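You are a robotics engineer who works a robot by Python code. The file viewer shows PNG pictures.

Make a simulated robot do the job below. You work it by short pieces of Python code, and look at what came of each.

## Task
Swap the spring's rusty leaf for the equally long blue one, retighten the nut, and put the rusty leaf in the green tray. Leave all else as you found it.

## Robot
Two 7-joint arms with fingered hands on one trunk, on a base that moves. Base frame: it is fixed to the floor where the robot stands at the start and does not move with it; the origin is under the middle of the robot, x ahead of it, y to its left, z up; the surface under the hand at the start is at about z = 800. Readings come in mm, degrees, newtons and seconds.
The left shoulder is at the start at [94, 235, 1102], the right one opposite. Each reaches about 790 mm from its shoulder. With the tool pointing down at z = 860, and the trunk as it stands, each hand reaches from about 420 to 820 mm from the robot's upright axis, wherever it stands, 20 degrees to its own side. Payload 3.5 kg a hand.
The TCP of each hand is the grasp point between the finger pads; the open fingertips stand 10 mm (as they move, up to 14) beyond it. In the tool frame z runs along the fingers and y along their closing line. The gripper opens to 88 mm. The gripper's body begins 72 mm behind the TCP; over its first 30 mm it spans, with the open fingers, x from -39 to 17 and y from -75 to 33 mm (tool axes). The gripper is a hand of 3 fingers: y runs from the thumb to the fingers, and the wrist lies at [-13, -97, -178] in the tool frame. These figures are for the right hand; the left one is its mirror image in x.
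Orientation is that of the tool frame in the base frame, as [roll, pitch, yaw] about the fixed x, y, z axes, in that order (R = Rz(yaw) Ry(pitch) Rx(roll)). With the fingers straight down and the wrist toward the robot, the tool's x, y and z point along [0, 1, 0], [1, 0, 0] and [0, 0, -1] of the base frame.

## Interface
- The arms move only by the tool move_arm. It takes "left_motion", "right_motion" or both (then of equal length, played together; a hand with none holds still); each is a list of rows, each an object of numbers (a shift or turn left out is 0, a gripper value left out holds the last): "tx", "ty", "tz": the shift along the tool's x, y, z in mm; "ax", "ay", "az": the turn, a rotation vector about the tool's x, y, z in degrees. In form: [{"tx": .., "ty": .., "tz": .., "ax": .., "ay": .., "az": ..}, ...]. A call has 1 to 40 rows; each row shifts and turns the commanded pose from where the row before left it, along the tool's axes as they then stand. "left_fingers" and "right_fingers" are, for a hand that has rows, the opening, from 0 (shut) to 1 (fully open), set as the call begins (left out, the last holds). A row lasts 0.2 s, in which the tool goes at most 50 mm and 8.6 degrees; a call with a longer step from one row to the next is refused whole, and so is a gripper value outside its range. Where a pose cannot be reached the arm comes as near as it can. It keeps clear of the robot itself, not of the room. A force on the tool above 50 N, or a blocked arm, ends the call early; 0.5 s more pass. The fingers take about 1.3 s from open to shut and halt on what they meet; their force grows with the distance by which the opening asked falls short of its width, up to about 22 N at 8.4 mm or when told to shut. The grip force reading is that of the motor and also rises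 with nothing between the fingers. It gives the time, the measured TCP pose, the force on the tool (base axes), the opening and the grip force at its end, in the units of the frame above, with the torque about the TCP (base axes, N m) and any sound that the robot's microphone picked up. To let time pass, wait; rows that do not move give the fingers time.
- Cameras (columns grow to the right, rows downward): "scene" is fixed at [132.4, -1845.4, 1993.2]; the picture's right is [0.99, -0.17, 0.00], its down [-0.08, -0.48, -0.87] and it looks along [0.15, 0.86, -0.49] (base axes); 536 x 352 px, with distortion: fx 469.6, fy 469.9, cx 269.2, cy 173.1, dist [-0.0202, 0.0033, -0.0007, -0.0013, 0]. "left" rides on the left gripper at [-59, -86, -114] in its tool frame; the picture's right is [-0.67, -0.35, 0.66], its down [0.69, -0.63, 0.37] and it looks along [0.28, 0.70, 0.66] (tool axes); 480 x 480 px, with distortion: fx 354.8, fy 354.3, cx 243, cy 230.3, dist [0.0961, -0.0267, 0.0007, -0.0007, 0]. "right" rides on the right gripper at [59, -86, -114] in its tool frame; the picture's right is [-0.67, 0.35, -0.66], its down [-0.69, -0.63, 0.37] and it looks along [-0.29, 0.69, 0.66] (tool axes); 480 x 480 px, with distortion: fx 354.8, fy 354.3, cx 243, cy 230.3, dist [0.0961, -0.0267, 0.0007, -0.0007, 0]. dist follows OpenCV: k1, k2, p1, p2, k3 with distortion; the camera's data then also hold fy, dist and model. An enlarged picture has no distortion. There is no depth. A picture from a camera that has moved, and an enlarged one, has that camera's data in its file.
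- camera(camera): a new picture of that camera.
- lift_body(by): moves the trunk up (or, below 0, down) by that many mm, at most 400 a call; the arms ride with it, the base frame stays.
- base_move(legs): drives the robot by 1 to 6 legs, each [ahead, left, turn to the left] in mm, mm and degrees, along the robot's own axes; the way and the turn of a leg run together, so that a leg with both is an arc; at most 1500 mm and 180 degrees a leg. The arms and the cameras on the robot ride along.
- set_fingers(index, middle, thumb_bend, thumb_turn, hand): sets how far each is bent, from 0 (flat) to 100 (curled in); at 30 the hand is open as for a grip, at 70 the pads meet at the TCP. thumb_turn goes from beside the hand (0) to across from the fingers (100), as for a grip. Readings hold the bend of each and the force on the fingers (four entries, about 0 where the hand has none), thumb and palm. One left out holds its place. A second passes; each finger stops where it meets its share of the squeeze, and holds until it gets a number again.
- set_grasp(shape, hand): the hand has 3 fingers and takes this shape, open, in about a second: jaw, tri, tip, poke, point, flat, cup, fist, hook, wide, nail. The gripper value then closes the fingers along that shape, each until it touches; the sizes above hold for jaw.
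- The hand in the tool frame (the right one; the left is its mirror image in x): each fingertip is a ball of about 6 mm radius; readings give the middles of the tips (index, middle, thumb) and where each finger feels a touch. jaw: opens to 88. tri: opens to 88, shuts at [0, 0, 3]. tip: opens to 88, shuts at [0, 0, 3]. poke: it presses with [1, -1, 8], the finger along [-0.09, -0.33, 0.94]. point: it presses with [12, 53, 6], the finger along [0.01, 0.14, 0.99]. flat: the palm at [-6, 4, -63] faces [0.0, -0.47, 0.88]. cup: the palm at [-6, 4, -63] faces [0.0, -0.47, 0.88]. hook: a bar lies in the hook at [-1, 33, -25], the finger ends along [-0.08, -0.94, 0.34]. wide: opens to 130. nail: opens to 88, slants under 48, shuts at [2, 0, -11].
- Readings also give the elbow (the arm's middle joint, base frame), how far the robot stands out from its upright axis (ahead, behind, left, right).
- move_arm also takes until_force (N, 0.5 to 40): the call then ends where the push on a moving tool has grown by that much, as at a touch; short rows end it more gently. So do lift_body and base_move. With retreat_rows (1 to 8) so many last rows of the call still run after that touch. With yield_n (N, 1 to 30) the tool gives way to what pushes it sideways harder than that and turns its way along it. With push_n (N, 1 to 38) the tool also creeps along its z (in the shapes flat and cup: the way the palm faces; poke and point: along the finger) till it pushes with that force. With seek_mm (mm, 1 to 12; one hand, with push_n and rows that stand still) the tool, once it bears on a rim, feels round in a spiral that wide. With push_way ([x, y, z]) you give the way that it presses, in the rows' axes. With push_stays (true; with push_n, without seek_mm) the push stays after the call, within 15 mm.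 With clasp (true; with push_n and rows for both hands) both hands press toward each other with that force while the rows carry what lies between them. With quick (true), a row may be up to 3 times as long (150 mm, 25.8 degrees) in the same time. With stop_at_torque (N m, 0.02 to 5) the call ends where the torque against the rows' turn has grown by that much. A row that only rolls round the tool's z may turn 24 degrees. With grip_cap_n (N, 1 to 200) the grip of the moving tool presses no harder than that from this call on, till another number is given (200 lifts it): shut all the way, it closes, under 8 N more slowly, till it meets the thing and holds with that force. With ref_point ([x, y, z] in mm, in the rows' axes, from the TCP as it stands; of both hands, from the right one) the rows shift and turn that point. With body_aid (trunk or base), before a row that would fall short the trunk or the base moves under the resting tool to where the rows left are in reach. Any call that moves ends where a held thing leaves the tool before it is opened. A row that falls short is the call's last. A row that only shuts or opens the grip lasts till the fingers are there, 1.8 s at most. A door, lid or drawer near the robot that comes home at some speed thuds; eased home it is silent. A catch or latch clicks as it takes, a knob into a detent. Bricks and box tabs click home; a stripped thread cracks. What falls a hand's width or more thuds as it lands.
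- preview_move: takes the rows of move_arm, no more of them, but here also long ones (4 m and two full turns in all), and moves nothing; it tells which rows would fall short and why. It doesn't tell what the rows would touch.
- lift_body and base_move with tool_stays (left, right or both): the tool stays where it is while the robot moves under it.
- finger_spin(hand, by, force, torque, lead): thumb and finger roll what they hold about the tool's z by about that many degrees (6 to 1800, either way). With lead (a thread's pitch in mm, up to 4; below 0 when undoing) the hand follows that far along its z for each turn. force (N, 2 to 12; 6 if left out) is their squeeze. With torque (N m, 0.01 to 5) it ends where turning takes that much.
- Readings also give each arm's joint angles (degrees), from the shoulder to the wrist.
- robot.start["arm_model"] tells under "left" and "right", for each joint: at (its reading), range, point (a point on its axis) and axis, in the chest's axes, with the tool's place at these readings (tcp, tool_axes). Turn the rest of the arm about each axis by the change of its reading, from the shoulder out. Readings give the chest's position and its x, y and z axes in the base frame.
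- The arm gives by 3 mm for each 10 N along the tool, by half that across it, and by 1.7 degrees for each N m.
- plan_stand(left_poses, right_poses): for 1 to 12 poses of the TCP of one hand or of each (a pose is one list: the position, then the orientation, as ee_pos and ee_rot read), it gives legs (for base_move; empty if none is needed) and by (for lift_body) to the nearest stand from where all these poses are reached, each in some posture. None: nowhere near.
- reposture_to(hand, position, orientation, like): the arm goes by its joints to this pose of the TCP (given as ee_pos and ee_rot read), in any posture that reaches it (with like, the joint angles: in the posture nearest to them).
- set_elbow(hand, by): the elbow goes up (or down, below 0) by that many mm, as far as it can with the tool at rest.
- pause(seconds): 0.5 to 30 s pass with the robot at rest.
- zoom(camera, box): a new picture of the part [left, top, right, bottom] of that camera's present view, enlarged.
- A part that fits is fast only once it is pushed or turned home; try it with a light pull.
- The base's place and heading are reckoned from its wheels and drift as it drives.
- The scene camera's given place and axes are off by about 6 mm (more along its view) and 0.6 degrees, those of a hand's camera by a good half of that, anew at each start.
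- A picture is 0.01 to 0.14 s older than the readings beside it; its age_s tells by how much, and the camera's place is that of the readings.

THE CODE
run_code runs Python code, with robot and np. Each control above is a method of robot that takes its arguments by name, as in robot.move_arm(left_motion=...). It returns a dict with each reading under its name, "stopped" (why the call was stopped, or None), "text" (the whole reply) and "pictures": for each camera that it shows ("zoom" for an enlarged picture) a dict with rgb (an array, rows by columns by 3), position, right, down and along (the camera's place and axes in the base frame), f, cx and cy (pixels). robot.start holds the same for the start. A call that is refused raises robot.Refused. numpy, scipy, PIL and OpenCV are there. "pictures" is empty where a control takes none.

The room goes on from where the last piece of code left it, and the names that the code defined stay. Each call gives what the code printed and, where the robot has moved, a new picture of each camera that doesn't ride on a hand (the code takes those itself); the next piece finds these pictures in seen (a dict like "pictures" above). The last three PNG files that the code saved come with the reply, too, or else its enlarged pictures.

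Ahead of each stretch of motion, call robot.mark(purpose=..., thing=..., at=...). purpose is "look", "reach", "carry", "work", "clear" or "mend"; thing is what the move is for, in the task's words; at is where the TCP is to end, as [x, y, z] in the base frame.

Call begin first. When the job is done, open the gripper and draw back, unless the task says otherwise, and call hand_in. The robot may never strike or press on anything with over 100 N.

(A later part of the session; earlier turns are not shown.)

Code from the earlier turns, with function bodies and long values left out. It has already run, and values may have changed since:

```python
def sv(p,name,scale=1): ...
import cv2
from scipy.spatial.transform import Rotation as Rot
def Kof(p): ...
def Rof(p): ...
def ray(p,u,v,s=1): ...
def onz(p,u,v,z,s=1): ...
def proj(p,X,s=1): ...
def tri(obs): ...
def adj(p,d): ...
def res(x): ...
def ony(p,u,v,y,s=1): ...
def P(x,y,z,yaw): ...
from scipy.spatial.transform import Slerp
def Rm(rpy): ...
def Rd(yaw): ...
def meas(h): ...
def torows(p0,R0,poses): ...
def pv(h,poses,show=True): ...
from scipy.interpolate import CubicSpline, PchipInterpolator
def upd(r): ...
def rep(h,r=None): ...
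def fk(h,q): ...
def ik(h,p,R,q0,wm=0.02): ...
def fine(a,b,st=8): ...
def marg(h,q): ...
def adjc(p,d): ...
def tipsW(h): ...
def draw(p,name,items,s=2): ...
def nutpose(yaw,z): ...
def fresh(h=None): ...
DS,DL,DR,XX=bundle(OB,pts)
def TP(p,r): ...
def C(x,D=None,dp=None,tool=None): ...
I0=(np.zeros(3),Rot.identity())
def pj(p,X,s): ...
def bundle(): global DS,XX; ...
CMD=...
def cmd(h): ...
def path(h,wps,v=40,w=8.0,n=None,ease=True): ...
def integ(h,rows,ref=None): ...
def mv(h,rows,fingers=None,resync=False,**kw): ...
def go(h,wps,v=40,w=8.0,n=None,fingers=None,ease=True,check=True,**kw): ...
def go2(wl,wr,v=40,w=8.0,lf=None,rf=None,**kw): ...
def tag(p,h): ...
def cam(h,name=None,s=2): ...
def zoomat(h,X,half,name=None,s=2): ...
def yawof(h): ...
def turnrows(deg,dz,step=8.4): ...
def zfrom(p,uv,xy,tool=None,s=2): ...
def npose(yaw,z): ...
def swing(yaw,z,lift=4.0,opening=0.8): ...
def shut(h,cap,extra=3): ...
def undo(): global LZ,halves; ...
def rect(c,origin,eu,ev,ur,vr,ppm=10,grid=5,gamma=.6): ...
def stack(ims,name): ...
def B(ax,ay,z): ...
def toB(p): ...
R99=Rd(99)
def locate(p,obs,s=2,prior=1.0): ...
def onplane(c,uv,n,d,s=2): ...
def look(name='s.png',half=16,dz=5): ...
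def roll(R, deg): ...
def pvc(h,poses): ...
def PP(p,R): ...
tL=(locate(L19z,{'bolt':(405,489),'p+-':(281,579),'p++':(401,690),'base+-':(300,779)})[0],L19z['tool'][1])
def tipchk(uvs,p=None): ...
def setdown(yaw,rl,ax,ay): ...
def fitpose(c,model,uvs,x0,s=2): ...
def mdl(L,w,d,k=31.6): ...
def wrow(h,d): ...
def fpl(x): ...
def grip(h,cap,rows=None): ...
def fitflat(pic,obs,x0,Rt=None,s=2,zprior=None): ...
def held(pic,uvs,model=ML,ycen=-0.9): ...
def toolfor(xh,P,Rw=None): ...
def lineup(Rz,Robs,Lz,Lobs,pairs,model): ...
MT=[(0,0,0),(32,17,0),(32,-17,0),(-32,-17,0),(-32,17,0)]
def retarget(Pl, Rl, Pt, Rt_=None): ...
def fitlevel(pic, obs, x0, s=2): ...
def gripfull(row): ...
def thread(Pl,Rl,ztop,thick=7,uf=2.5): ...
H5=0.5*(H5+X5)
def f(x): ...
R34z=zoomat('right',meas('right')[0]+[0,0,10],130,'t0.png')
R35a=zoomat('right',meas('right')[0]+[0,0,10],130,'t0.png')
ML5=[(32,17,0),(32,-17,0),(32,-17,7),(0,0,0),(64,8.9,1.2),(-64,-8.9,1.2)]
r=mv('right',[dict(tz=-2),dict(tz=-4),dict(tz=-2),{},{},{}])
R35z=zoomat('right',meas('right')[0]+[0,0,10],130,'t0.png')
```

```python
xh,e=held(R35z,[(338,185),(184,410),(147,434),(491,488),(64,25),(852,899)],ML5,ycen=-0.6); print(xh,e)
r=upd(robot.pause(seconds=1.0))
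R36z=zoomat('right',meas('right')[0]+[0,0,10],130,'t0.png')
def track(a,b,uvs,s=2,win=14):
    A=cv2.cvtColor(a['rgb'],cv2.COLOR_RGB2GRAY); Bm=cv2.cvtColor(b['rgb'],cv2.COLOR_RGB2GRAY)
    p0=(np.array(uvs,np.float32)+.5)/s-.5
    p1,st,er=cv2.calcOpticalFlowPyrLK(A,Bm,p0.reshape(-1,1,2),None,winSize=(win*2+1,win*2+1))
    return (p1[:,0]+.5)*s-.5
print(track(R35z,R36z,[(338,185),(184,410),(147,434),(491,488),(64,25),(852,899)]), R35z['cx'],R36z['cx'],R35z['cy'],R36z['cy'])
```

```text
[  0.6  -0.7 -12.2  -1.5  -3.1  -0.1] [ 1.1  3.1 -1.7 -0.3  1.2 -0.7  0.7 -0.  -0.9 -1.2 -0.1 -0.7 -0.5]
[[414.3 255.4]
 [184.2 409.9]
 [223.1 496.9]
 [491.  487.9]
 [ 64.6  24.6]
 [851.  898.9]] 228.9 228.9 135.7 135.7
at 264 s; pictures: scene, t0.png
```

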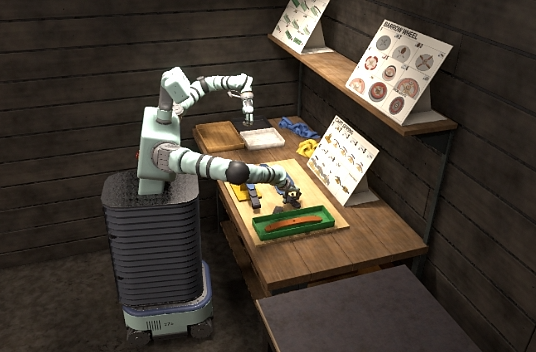

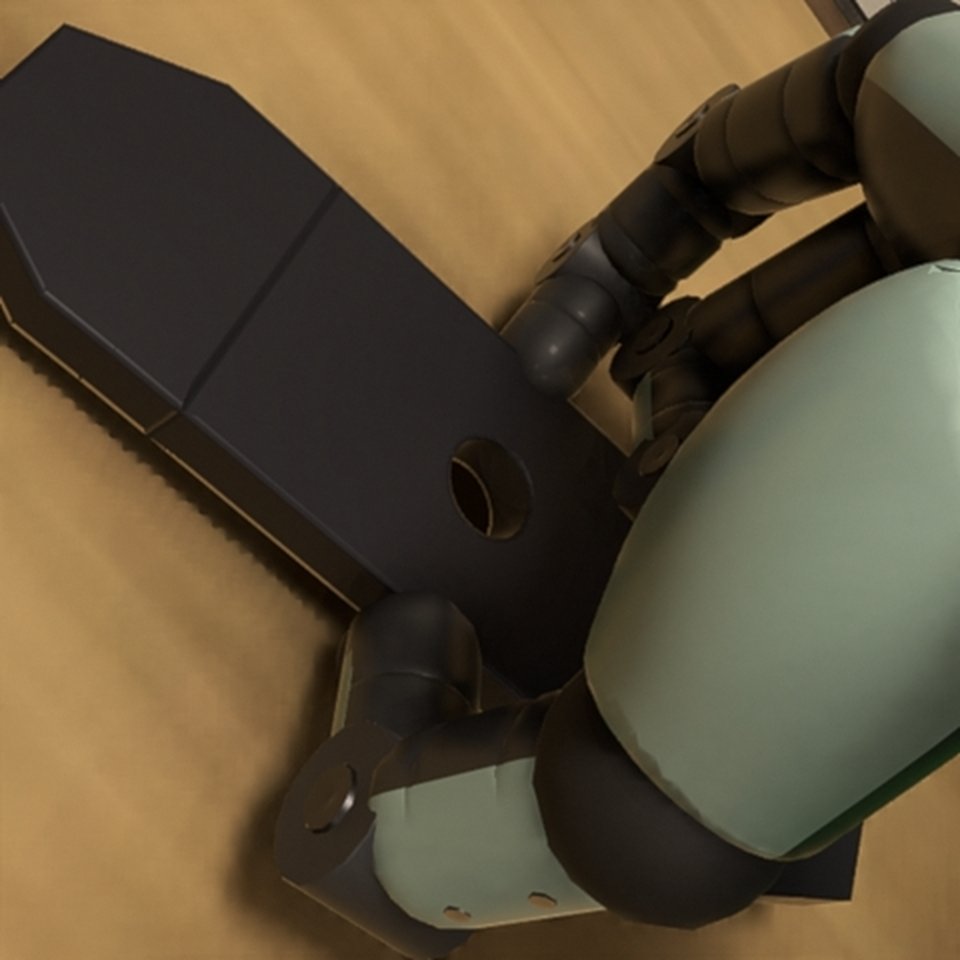

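```python
def spath(h,wps,n):
    p0,R0=CMD[h]; ps=np.array([p0]+[np.array(p,float) for p,_ in wps]); Rs=[R0]+[R for _,R in wps]
    t=np.r_[0,np.cumsum(np.linalg.norm(np.diff(ps,axis=0),axis=1))]
    f=CubicSpline(t,ps,bc_type='natural'); sl=Slerp(t,Rot.concatenate(Rs))
    k=(np.arange(n)+.5)/n; st=np.minimum(1,np.minimum(k,1-k)/0.3); st=np.sin(st*np.pi/2)**2+0.03
    s=np.clip(np.cumsum(st)/st.sum()*t[-1],0,t[-1]); P=f(s)
    return torows(p0,R0,list(zip(P,[sl(x) for x in s]))),P
pt,Rt=toolfor(xh,B(0,0,955)); p,R=CMD['right']
rows,P=spath('right',[(p+[-5,3,30],R),(B(-120,125,905),Rd(105)),(B(-45,55,947),Rt),(pt,Rt)],26)
print(np.array([toB(x) for x in P])[::3]); print(robot.preview_move(right_motion=rows)['text'])
r=mv('right',rows); print(r['right_fingertips'],r.get('right_touch'))
R37z=zoomat('right',meas('right')[0]+[0,0,10],130,'t0.png'); L37z=zoomat('left',B(0,0,945),60,'t1.png')
```

```text
[[-172.9  172.7  817.6]
 [-171.9  171.3  830.9]
 [-161.5  161.1  864.9]
 [-132.   135.3  895.8]
 [ -97.7  105.8  921.3]
 [ -64.8   75.5  940.8]
 [ -33.1   41.4  947.9]
 [  -8.6   11.4  944.7]
 [  -0.4    0.9  942.8]]
every row is in reach
right fingertips at the last pose, as now bent (base frame): [[383.0, 49.0, 951.0], [364.0, 36.0, 989.0], [342.0, 42.0, 952.0]]
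right t 270.0 stop None pos [362.6, 44.8, 941.5] rot [-178.4, -2.9, 98.7] F [0.4, 0.3, -2.3] T [0.02, 0.01, -0.01] w 28.8 g 12.2 ff [12.1, 0.0, 0.1, 0.0, 11.1, 0.0]
   meas-cmd [-0.7  0.4 -1.3] [-0.2  0.1 -0.1] joints [115.9, 54.4, -92.9, 136.2, -144.0, 87.0, -98.1]
[[2.4, 20.2, -10.9], [-7.1, -2.5, -49.1], [1.4, -22.2, -11.0]] [[2.1, 16.9, -10.3], None, [0.9, -17.7, -10.4]]
at 270 s; pictures: scene, t0.png, t1.png
```

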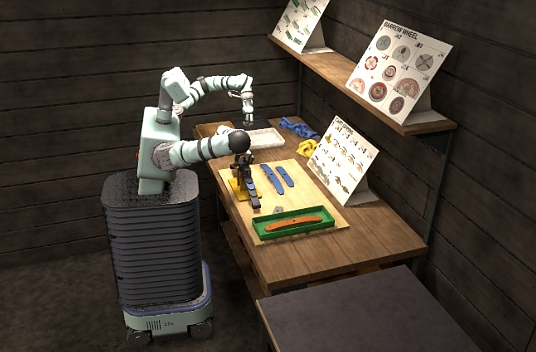

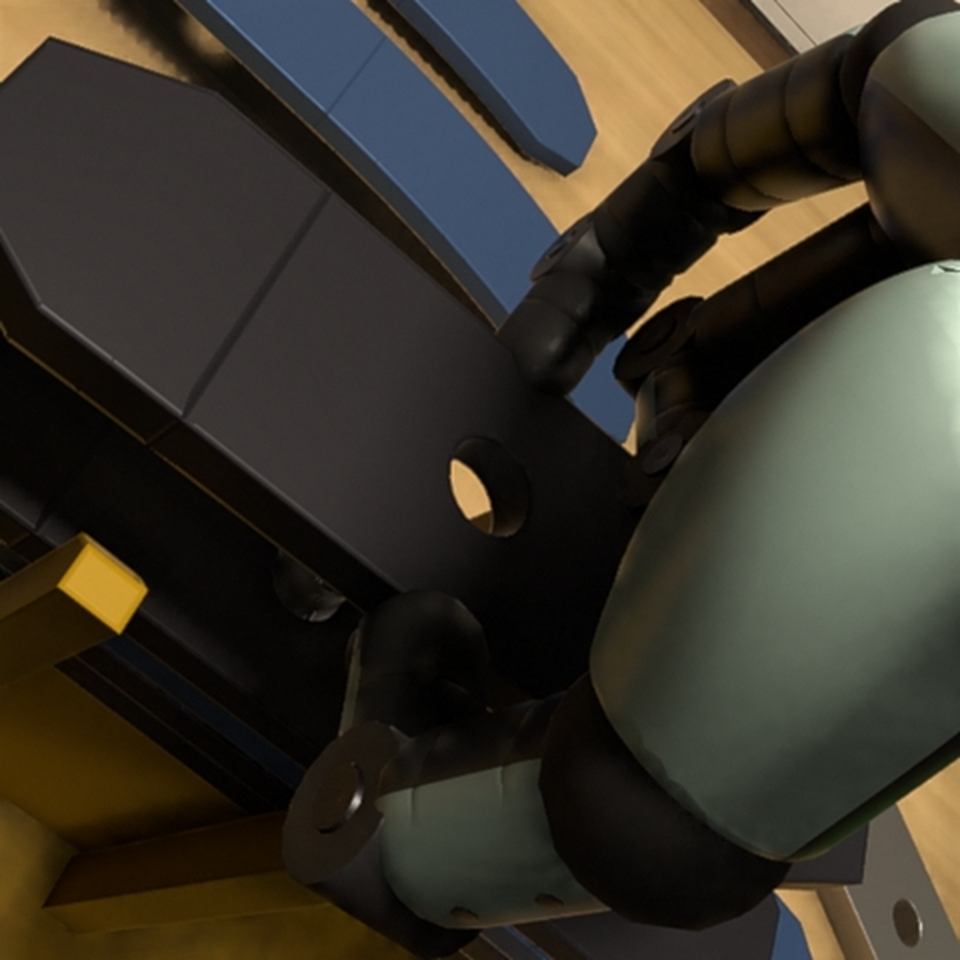

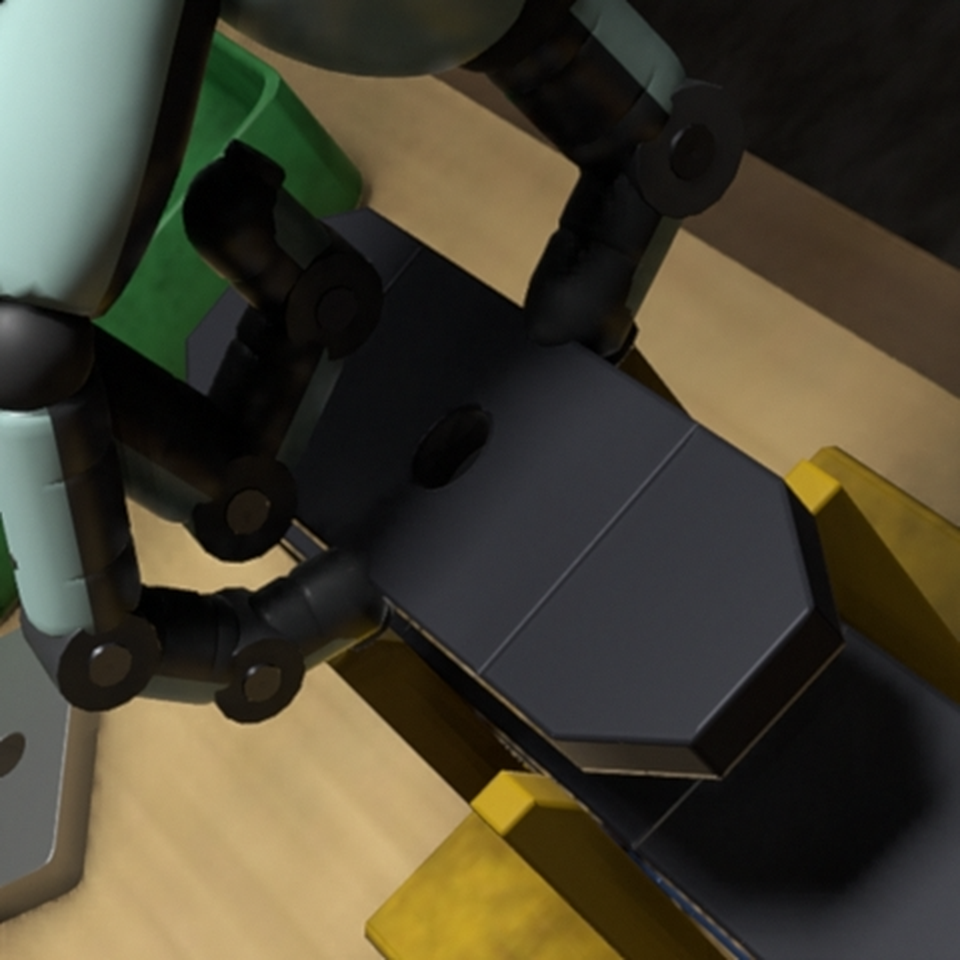

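```python
import inspect
sv(R37z,'a.png',2); sv(L37z,'b.png',2)
pairs=[((489,486),(452,446)),((328,192),(479,675)),((184,418),(696,425)),(None,(420,248)),(None,None)]
print(XX)
Pl,Rl=lineup(R37z,{'p-+':(103,585)},L37z,{'p++':(502,801),'p-+':(812,486)},pairs,MT)
print(Pl,Rl.as_euler('xyz',degrees=True))
p,R=CMD['right']; print('from hold', toB(p+R.apply(xh[:3])), (R99.inv()*R*Rot.from_euler('xyz',xh[3:],degrees=True)).as_euler('xyz',degrees=True))
```

```text
{'hub': array([362.9,  44.2, 941.3]), 'bolt': array([363.1,  44.3, 938.7]), 'p--': array([342.9,  16.8, 927.8]), 'p-+': array([335.4,  64.4, 928. ]), 'p+-': array([390.3,  24.6, 928.1]), 'p++': array([382.8,  71.9, 928.2]), 'wingtop': array([357.4,  65.9, 955.4]), 'wingtop2': array([361.5,  66.3, 955.2]), 'pl-+': array([341. ,  76.2, 931. ]), 'pl++': array([374. ,  83. , 932.3]), 'pl+-': array([384.5,  12. , 931. ]), 'base+-': array([431.7, -44.8, 825.8]), 'tray1': array([ 378.1, -356.7,  847.1]), 'tray2': array([ 359.1, -240.8,  848.6]), 'h1': array([507.2, 123.1, 841.1]), 'h3': array([646.1, 145.1, 833.1]), 'h2': array([576.6, 134.4, 827.5]), 'b3far': array([624.4, 271.2, 820.7]), 'b3near': array([665.6,  19.2, 817.6]), 'b2far': array([559.7, 236.9, 820.6]), 'b2near': array([592.6,  32.2, 817.9]), 'b1far': array([483.2, 273.1, 821.4]), 'b1near': array([530.6, -26.6, 818.9]), 'rustnear': array([382.5, -80.9, 892.2]), 'rustfar': array([342.9, 171.1, 893.4]), 'l5far': array([352.7, 107.5, 918.9]), 't-': array([348.9,  11.4, 942. ]), 'l+': array([353. ,  76.2, 909.9])}
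R cam shift [-0.2  0.2 -0.1] L cam shift [-0.2 -0.6 -0.5] cmd-vis [ 0.9 -0.6  1.4]
part [  0.6   0.3 952.5] [ 2.  -1.1 -1.4] res [ 3.7 -1.7 -0.5  3.3  2.3  1.7  5.1 -3.   2.1 -2.4  2.9  1.3  2.  -0.5]
[363.1  44.9 952.5] [-178.     1.1  100.4]
from hold [  0.   0. 955.] [-0.  0.  0.]
at 270 s; pictures: a.png, b.png
```

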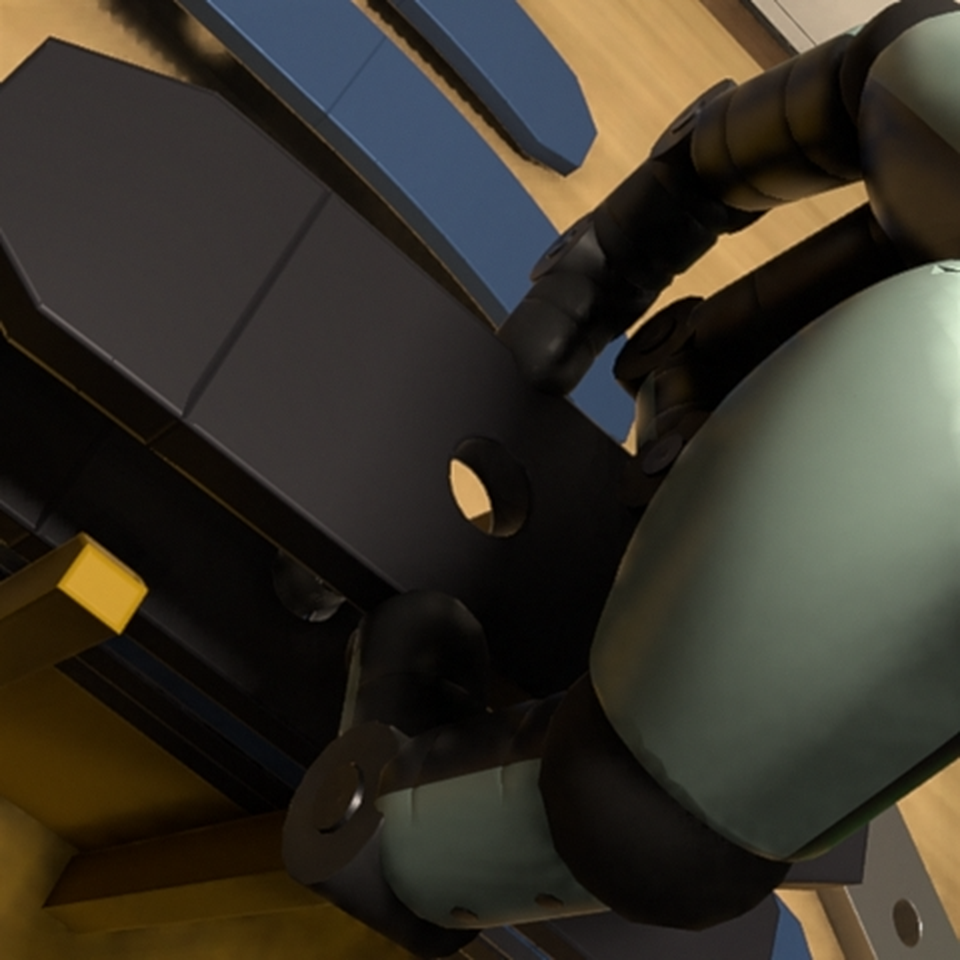

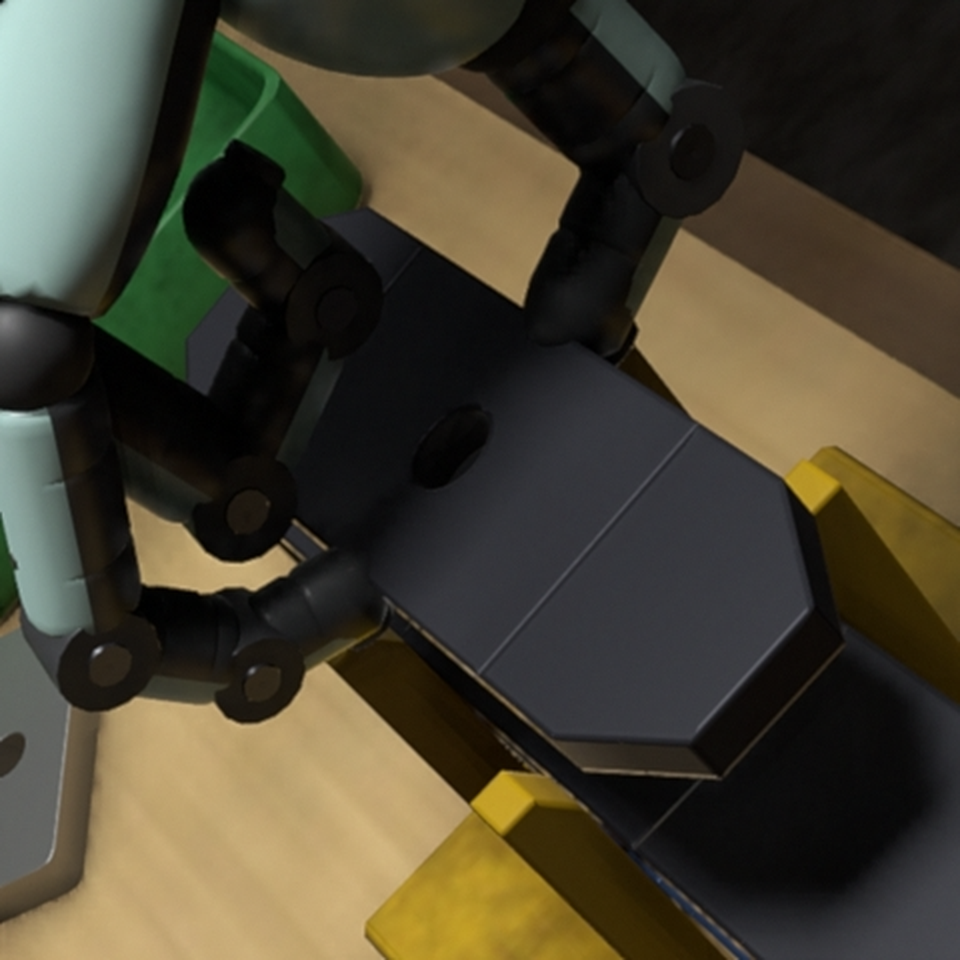

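```python
robot.mark(purpose='carry',thing='top leaf of the spring',at=[363,44,910])
r=thread(Pl,Rl,921.3,uf=2.0)
print(toB(CMD['right'][0]+CMD['right'][1].apply(xh[:3])))
R38z=zoomat('right',B(0,0,925),110,'a.png'); L38z=zoomat('left',B(0,0,925),70,'b.png')
```

```text
right t 272.8 stop stopped in row 11 (right hand): the force on the tool changed by as much as was asked; the commanded pose now lies on the row's line, as far along as the tool got pos [362.4, 45.0, 910.0] rot [179.3, -4.0, 97.5] F [0.0, -0.2, -2.3] T [0.01, 0.0, 0.01] w 28.9 g 11.7 ff [12.8, 0.1, 0.0, 0.0, 12.6, 0.0]
   meas-cmd [0. 0. 0.] [0. 0. 0.] joints [112.4, 51.9, -96.6, 137.3, -154.0, 88.3, -91.9]
    ["stopped in row 11 (right hand): the force on the tool changed by as much as was asked; the commanded pose now lies on the row's line, as far along as the tool got"]
11 [[2.4, 20.2, -10.9], [-7.1, -2.5, -49.1], [0.2, -21.7, -11.6]] [[1.6, 17.5, -10.1], None, [0.9, -18.6, -11.6]]
[  0.6  -1.3 922.2]
at 273 s; pictures: scene, a.png, b.png
```

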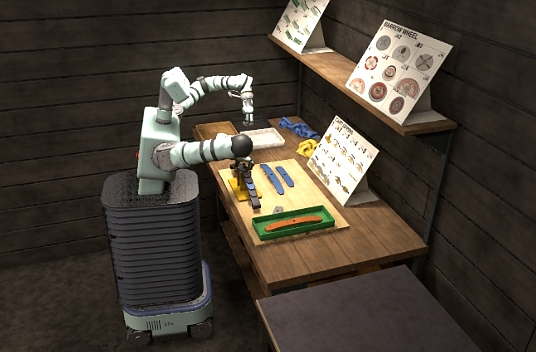

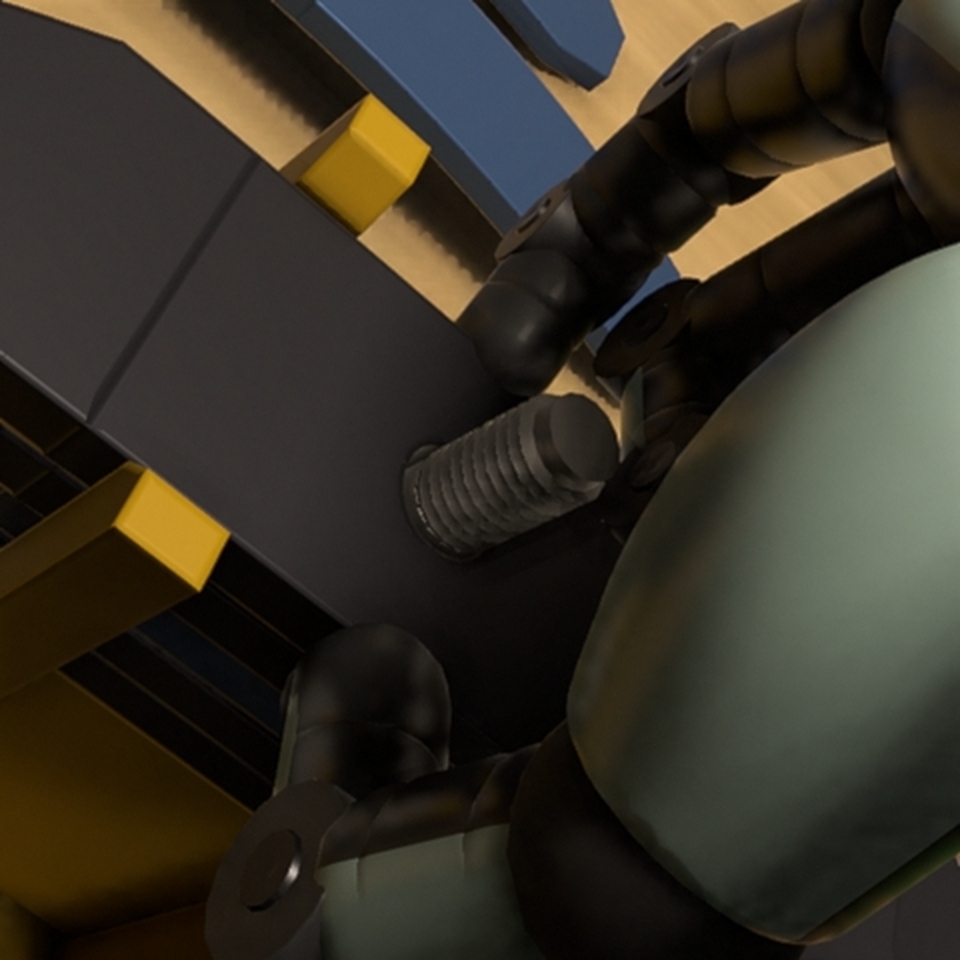

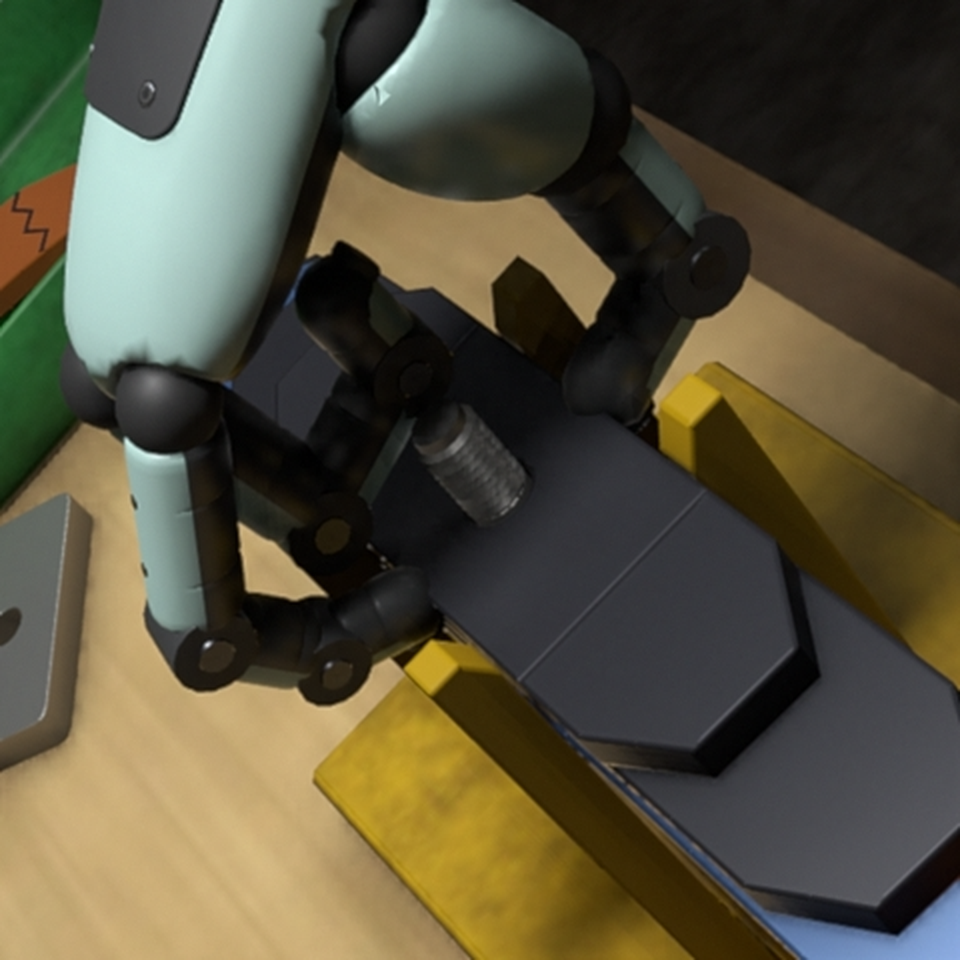

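```python
pairs=[(None,None),((255,158),(522,683)),((92,424),(705,490)),(None,None),(None,None)]
Lo={'p++':(433,667),'p-+':(690,402),'bolt':(443,428)}
tl_=(locate(L38z,Lo,prior=3)[0],tL[1]); tr_=(locate(R38z,{'p-+':(172,528),'p++':(386,133),'bolt':(580,438)},prior=.7)[0],R38z['tool'][1])
cR,cL=C(R38z,tool=tr_),C(L38z,tool=tl_)
for a,b in pairs[1:3]:
    print(toB(tri([(cR,a[0],a[1],2),(cL,b[0],b[1],2)])[0]) if False else '')
P1z=zoomat('left',B(-227,85.5,823),45,'a.png')
P1s=zoomat('scene',B(-227,85.5,823),22,'b.png')
```

```text
at 273 s; pictures: a.png, b.png
```

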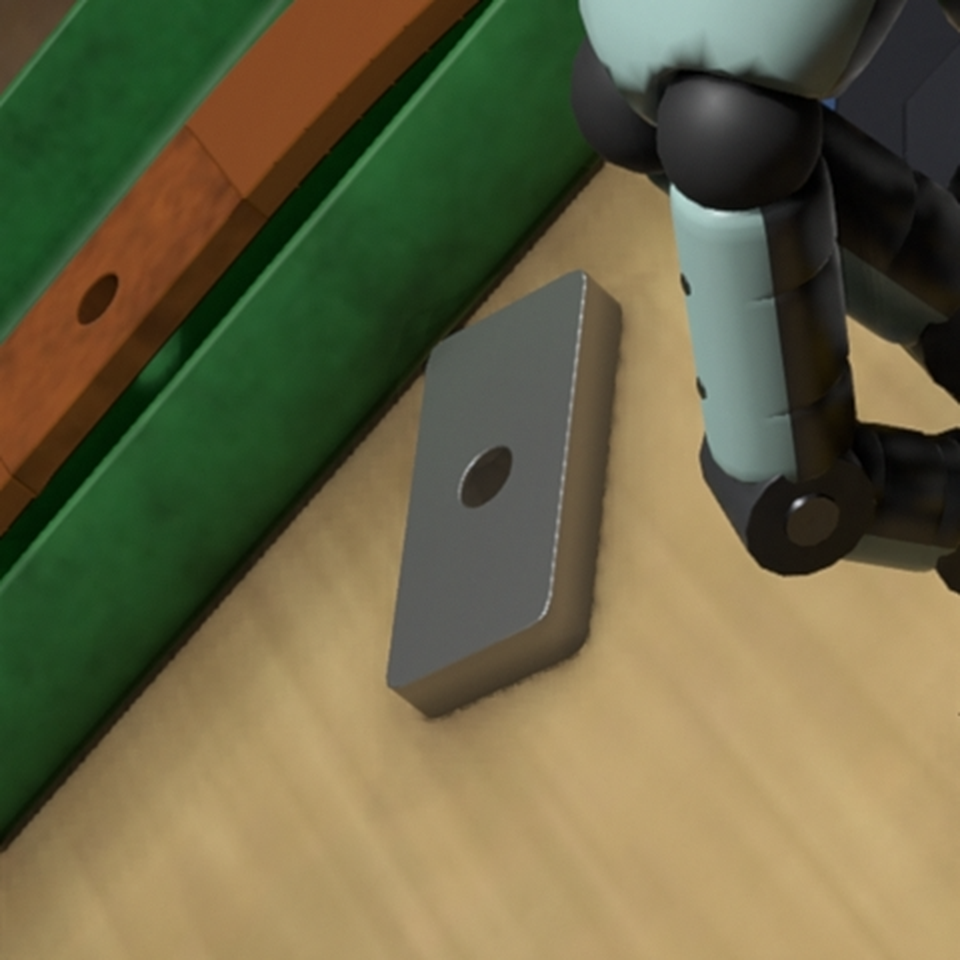

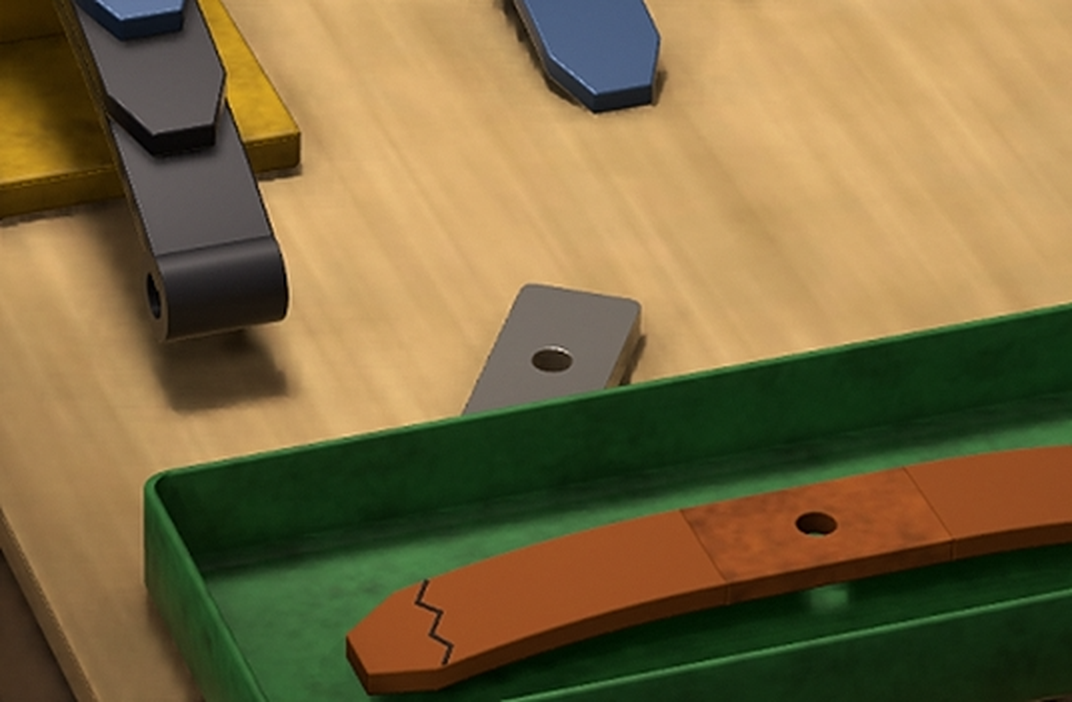

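```python
for a,b in pairs[1:3]:
    X,e=tri([(cR,a[0],a[1],2),(cL,b[0],b[1],2)]); print('kink',toB(X),e)
P1z['tool']=tL; c=C(P1z,tool=tL)
pts={'hole':(485,477),'c1':(584,268),'c2':(432,350),'c3':(385,685),'c4':(547,617)}
W={k:onz(c,*uv,822.8,2) for k,uv in pts.items()}
for k in W: print(k,toB(W[k]),W[k])
for a,b in (('c1','c4'),('c2','c3'),('c2','c1'),('c3','c4')):
    d=W[b]-W[a]; print(a,b,np.linalg.norm(d),np.degrees(np.arctan2(d[1],d[0])))
for uv in [(0,848),(430,355),(600,160)]: print('wall foot',toB(onz(c,*uv,813,2)))
for uv in [(0,595),(500,5)]: print('wall top',toB(onz(c,*uv,848,2)))
cs=C(P1s)
for uv in [(552,359),(525,283),(642,298)]: print('scene',toB(onz(cs,*uv,822.8,2)))
for uv in [(165,472),(1070,305)]: print('scene wall top',toB(onz(cs,*uv,848,2)))
print(tri([(c,485,477,2),(cs,552,359,2)]))
```

```text
kink [ 32.4  17.  921.2] [0.2, 0.2]
kink [ 31.9 -17.3 921.8] [0.3, 0.3]
hole [-227.8   85.5  822.8] [ 483.  -167.3  822.8]
c1 [-247.1   51.9  822.8] [ 452.8 -191.6  822.8]
c2 [-265.6   79.2  822.8] [ 482.7 -205.7  822.8]
c3 [-209.2  118.8  822.8] [ 513.  -143.7  822.8]
c4 [-188.6   91.5  822.8] [ 482.8 -127.7  822.8]
c1 c4 70.61561961058663 64.85530167712643
c2 c3 68.97293259276671 63.944342421518705
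c2 c1 33.0272902251657 154.7923433638283
c3 c4 34.16555069593054 152.02387591326584
wall foot [-280.7  197.5  813. ]
wall foot [-281.2   81.4  813. ]
wall foot [-281.5   38.5  813. ]
wall top [-277.3  159.1  848. ]
wall top [-278.2   32.   848. ]
scene [-226.2   86.   822.8]
scene [-188.3   91.7  822.8]
scene [-205.7  120.2  822.8]
scene wall top [-278.3  -42.3  848. ]
scene wall top [-280.7  216.6  848. ]
(array([ 482.9, -166.5,  823.4]), [0.1, 0.1])
at 273 s; pictures: none, as the robot has not moved
```

```python
PP=np.array([483.0,-167.2,822.8]); RP=Rd(64)
p,R=CMD['right']
rows0=[{}]*3+torows(p,R,[(p+[0,0,d],R) for d in (3,10,22,38)])
pU=p+[0,0,38]
sav=CMD['right']; CMD['right']=(pU,R)
rows1,P=spath('right',[((372,30,972),Rd(95)),((435,-75,968),Rd(80)),((478,-155,910),Rd(66)),((483,-167.2,845),RP)],14)
CMD['right']=sav
print(np.round([toB(x) for x in P]))
print(max(np.linalg.norm([r_['tx'],r_['ty'],r_['tz']]) for r_ in rows1),max(np.linalg.norm([r_['ax'],r_['ay'],r_['az']]) for r_ in rows1))
end=torows(np.array([483,-167.2,845]),RP,[((483,-167.2,808),RP)])
print(robot.preview_move(right_motion=rows0+rows1+end)['text'])
```

```text
[[  -0.    0.  950.]
 [  -5.    2.  959.]
 [ -18.    8.  974.]
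 [ -42.   18.  985.]
 [ -72.   30.  985.]
 [-106.   44.  976.]
 [-140.   57.  964.]
 [-172.   68.  950.]
 [-198.   77.  932.]
 [-216.   83.  908.]
 [-224.   85.  880.]
 [-227.   85.  858.]
 [-228.   86.  847.]
 [-228.   86.  845.]]
38.429950433069145 4.276406976321215
every row is in reach
right fingertips at the last pose, as now bent (base frame): [[503.0, -174.0, 818.0], [479.0, -173.0, 857.0], [464.0, -158.0, 820.0]]
at 273 s; pictures: scene
```

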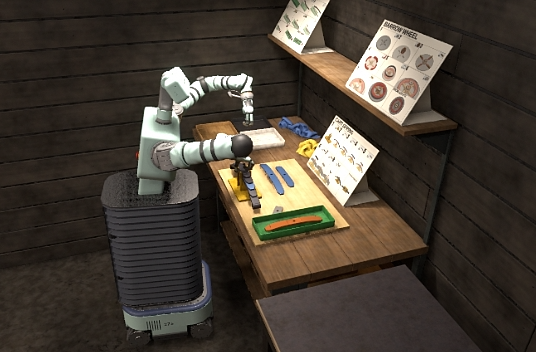

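```python
robot.mark(purpose='clear',thing='top leaf of the spring',at=[363,45,950])
p,R=CMD['right']
r=mv('right',[{}]*3+torows(p,R,[(p+[0,0,d],R) for d in (2,8,18,32)]),fingers=0.5)
assert not r['stopped']
robot.mark(purpose='reach',thing='clamp plate of the spring',at=[483,-167,845])
r=go('right',[((366,40,960),Rd(96)),((425,-62,962),Rd(82)),((476,-152,915),Rd(66)),((483,-167.2,845),RP)],v=30)
R39z=zoomat('right',PP,110,'a.png'); L39z=zoomat('left',PP,50,'b.png'); L39y=zoomat('left',B(0,0,920),70,'c.png')
```

```text
right t 275.5 stop None pos [363.6, 45.2, 943.0] rot [179.3, -4.0, 97.5] F [0.4, 0.7, -0.6] T [-0.03, 0.0, -0.01] w 43.4 g 0.1 ff [0.0, 0.1, 0.0, 0.0, 0.0, 0.0]
   meas-cmd [1.2 0.2 1. ] [0. 0. 0.] joints [116.0, 54.4, -93.3, 137.6, -147.3, 88.3, -95.0]
right t 278.3 stop None pos [483.5, -167.4, 843.6] rot [180.0, 0.0, 63.9] F [0.0, 0.2, 0.0] T [-0.01, -0.02, -0.02] w 43.3 g 0.1 ff [0.0, 0.0, 0.0, 0.0, 0.0, 0.0]
   meas-cmd [ 0.5 -0.2 -1.4] [-0.  -0.  -0.1] joints [99.6, 71.4, -104.1, 117.5, -154.2, 80.8, -93.9]
at 278 s; pictures: scene, a.png, b.png, c.png
```

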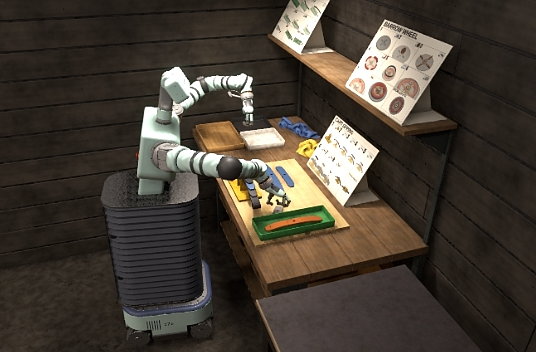

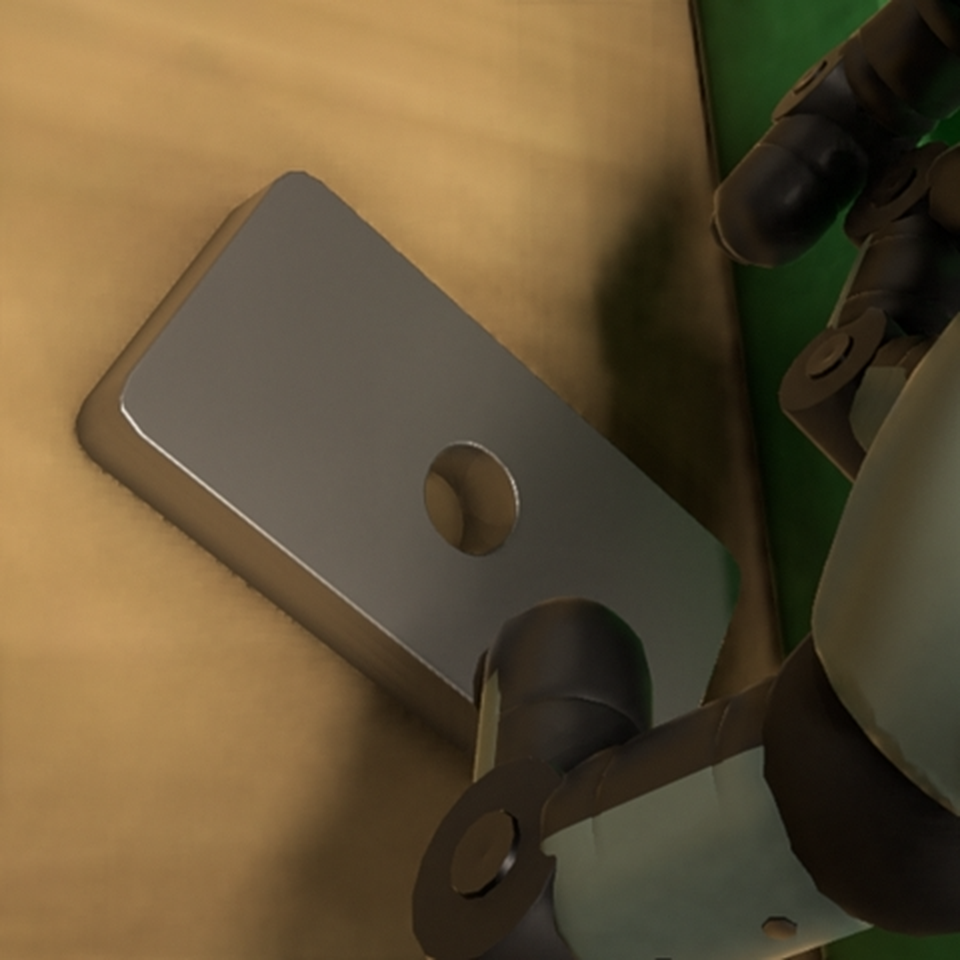

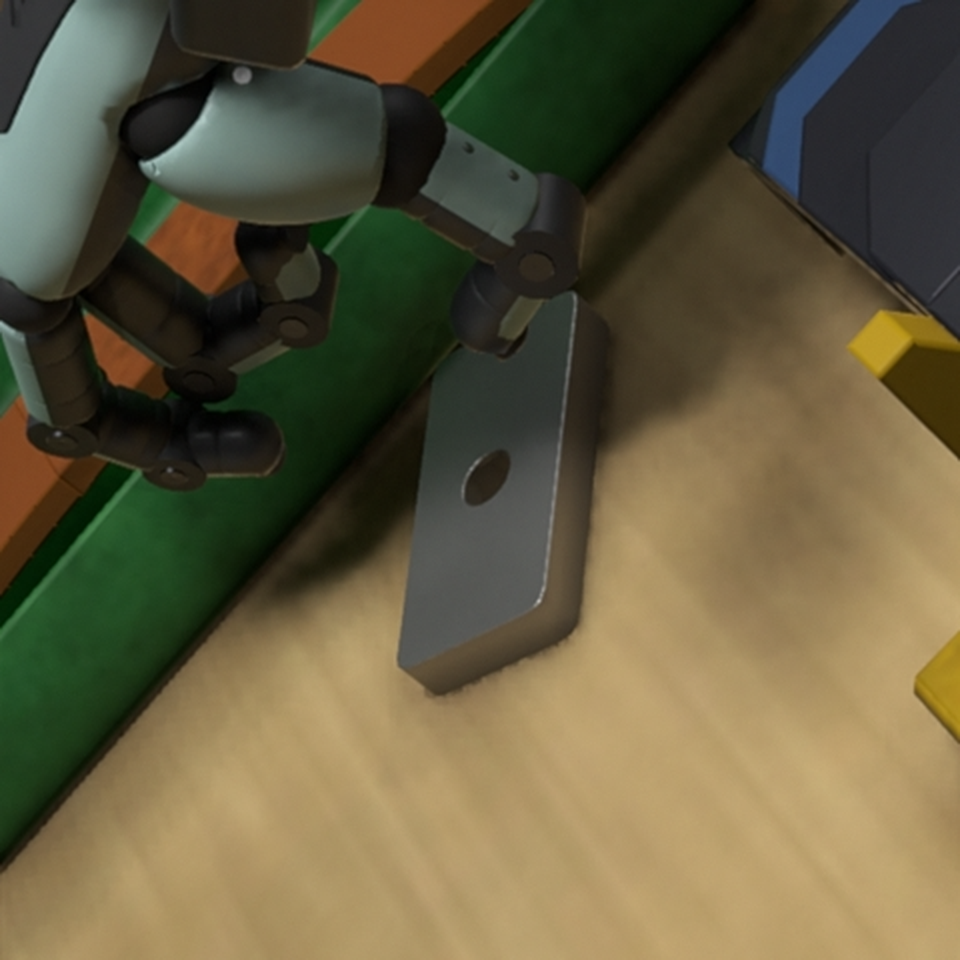

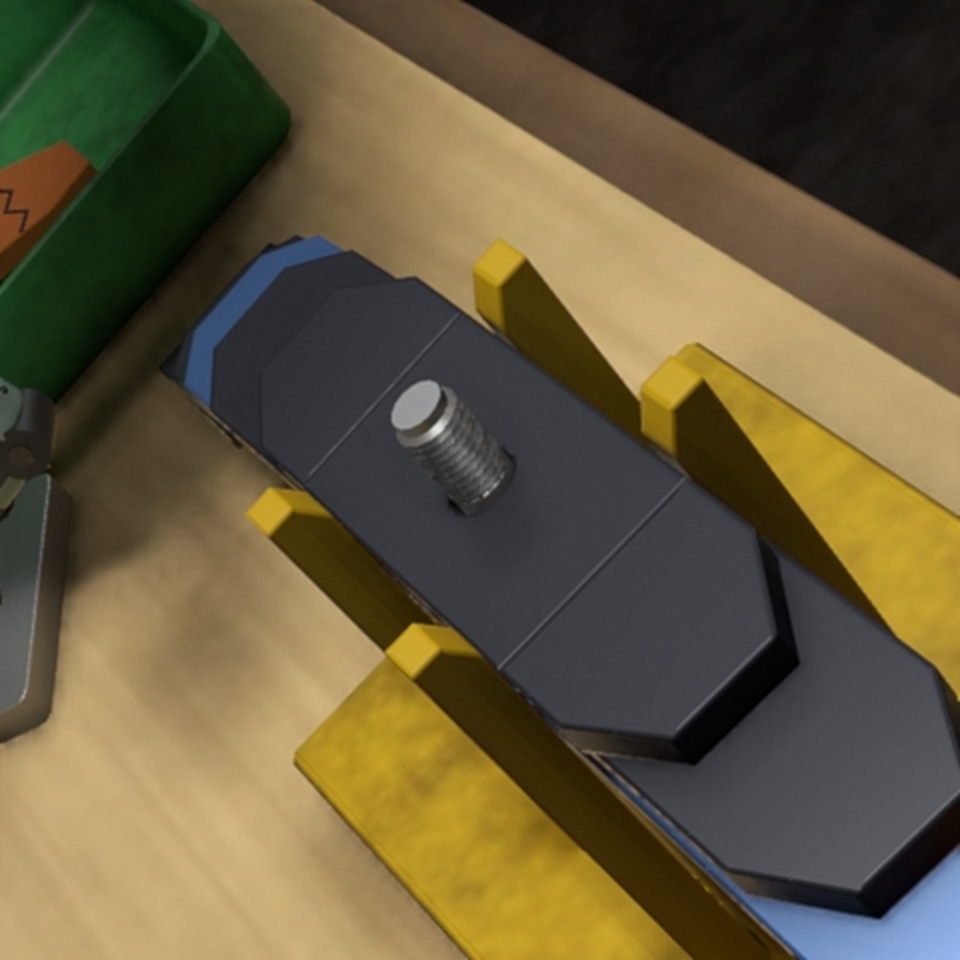

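```python
MP=[(0,0,0),(35.3,17,0),(35.3,-17,0),(-35.3,-17,0),(-35.3,17,0)]
Pc,hd=fitlevel(R39z,[((0,0),(471,498)),((35.3,17),(298,163)),((35.3,-17),(113,411)),((-35.3,17),(750,565))],[483,-167,823,64])
print(Pc,hd)
```

```text
fit [-226.2   84.2  825. ] 65.3 in tool [ 0.5 -2.  20. ] [ 2.9  0.5 -0.1 -0.3 -0.8 -0.2 -2.   0. ]
[ 481.5 -165.9  825. ] 65.2711329150129
at 278 s; pictures: none, as the robot has not moved
```

```python
robot.mark(purpose='reach',thing='clamp plate of the spring',at=[481.5,-166,810])
RP=Rd(65.2); q=np.array([481.3,-166.3,0.])
rows=torows(*CMD['right'],[(q+[0,0,z],RP) for z in (840,835,830,825,820,816,813.5,811.5,809.5,808)])
r=mv('right',rows,until_force=2.0)
r=mv('right',[{}],push_n=3,resync=True); print(r.get('right_touch'),r.get('right_mean force'))
assert r['right_ee_pos'][2]<813.5
r=mv('right',[{}],fingers=0.0,grip_cap_n=12,push_n=3,resync=True); print(r['right_fingertips'],r.get('right_touch'),r.get('right_mean force'))
assert r['right_finger forces'][4]>6 and 26<r['right_width']<34
robot.mark(purpose='carry',thing='clamp plate of the spring',at=[363,44,945])
r=mv('right',[dict(tz=-3),dict(tz=-6),dict(tz=-4),{},{}]); print(r['right_fingertips'],r.get('right_touch'),r.get('right_mean force'))
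R40z=zoomat('right',PP+[0,0,12],120,'a.png'); L40z=zoomat('left',PP+[0,0,12],50,'b.png')
```

```text
right t 280.8 stop stopped in row 10 (right hand): the force on the tool changed by as much as was asked; the commanded pose now lies on the row's line, as far along as the tool got pos [481.4, -166.4, 811.6] rot [-179.9, 0.0, 65.4] F [-0.6, -0.1, 0.3] T [0.03, -0.02, 0.0] w 43.5 g 0.0 ff [0.1, 0.0, 0.0, 0.0, 0.0, 0.1]
   meas-cmd [0. 0. 0.] [0. 0. 0.] joints [95.4, 69.1, -104.8, 115.8, -158.3, 78.3, -91.0]
    ["stopped in row 10 (right hand): the force on the tool changed by as much as was asked; the commanded pose now lies on the row's line, as far along as the tool got"]
right t 281.4 stop None pos [481.2, -166.9, 811.1] rot [180.0, 0.0, 65.4] F [1.2, 0.5, 2.5] T [0.03, -0.01, -0.01] w 43.2 g 0.1 ff [1.4, 0.0, 0.0, 0.0, 1.1, 0.0]
   meas-cmd [0. 0. 0.] [0. 0. 0.] joints [95.3, 69.1, -104.8, 115.7, -158.4, 78.1, -90.9]
[[2.5, 26.1, -4.4], None, [-3.0, -25.3, -4.4]] None
right t 282.1 stop None pos [482.2, -168.3, 811.4] rot [180.0, 0.0, 65.4] F [1.1, -1.4, 3.1] T [-0.01, -0.06, -0.03] w 34.8 g 2.4 ff [4.6, 0.1, 0.0, 0.1, 1.0, 0.0]
   meas-cmd [0. 0. 0.] [0. 0. 0.] joints [95.3, 69.1, -104.8, 115.7, -158.4, 78.1, -90.9]
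[[0.8, 21.7, -9.7], [-8.1, -3.3, -39.8], [1.8, -23.2, -10.9]] [[3.3, 19.3, -6.1], None, [1.6, -18.2, -11.3]] None
Traceback (most recent call last):
  File "code112", line 8, in <module>
    assert r['right_finger forces'][4]>6 and 26<r['right_width']<34
           ^^^^^^^^^^^^^^^^^^^^^^^^^^^^^^^^^^^^^^^^^^^^^^^^^^^^^^^^
AssertionError
at 282 s; pictures: scene
```

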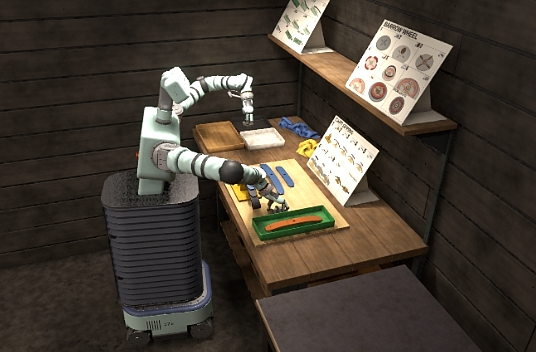

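```python
r=fresh('right'); print(r['right_fingertips'],r.get('right_touch'),r.get('right_mean force'))
R40z=zoomat('right',PP,120,'a.png'); L40z=zoomat('left',PP,50,'b.png')
```

```text
right t 282.6 stop None pos [481.7, -167.8, 809.7] rot [-179.9, 0.0, 65.2] F [0.9, -0.3, 0.6] T [-0.02, -0.03, -0.02] w 31.7 g 11.9 ff [8.4, 0.1, 0.0, 0.0, 7.6, 0.1]
[[2.4, 20.1, -10.7], [-7.2, -3.2, -42.5], [1.8, -23.2, -12.2]] [[0.4, 16.7, -8.8], None, [0.6, -19.0, -9.8]] [0.51, -0.92, 1.97]
at 283 s; pictures: scene, a.png, b.png
```

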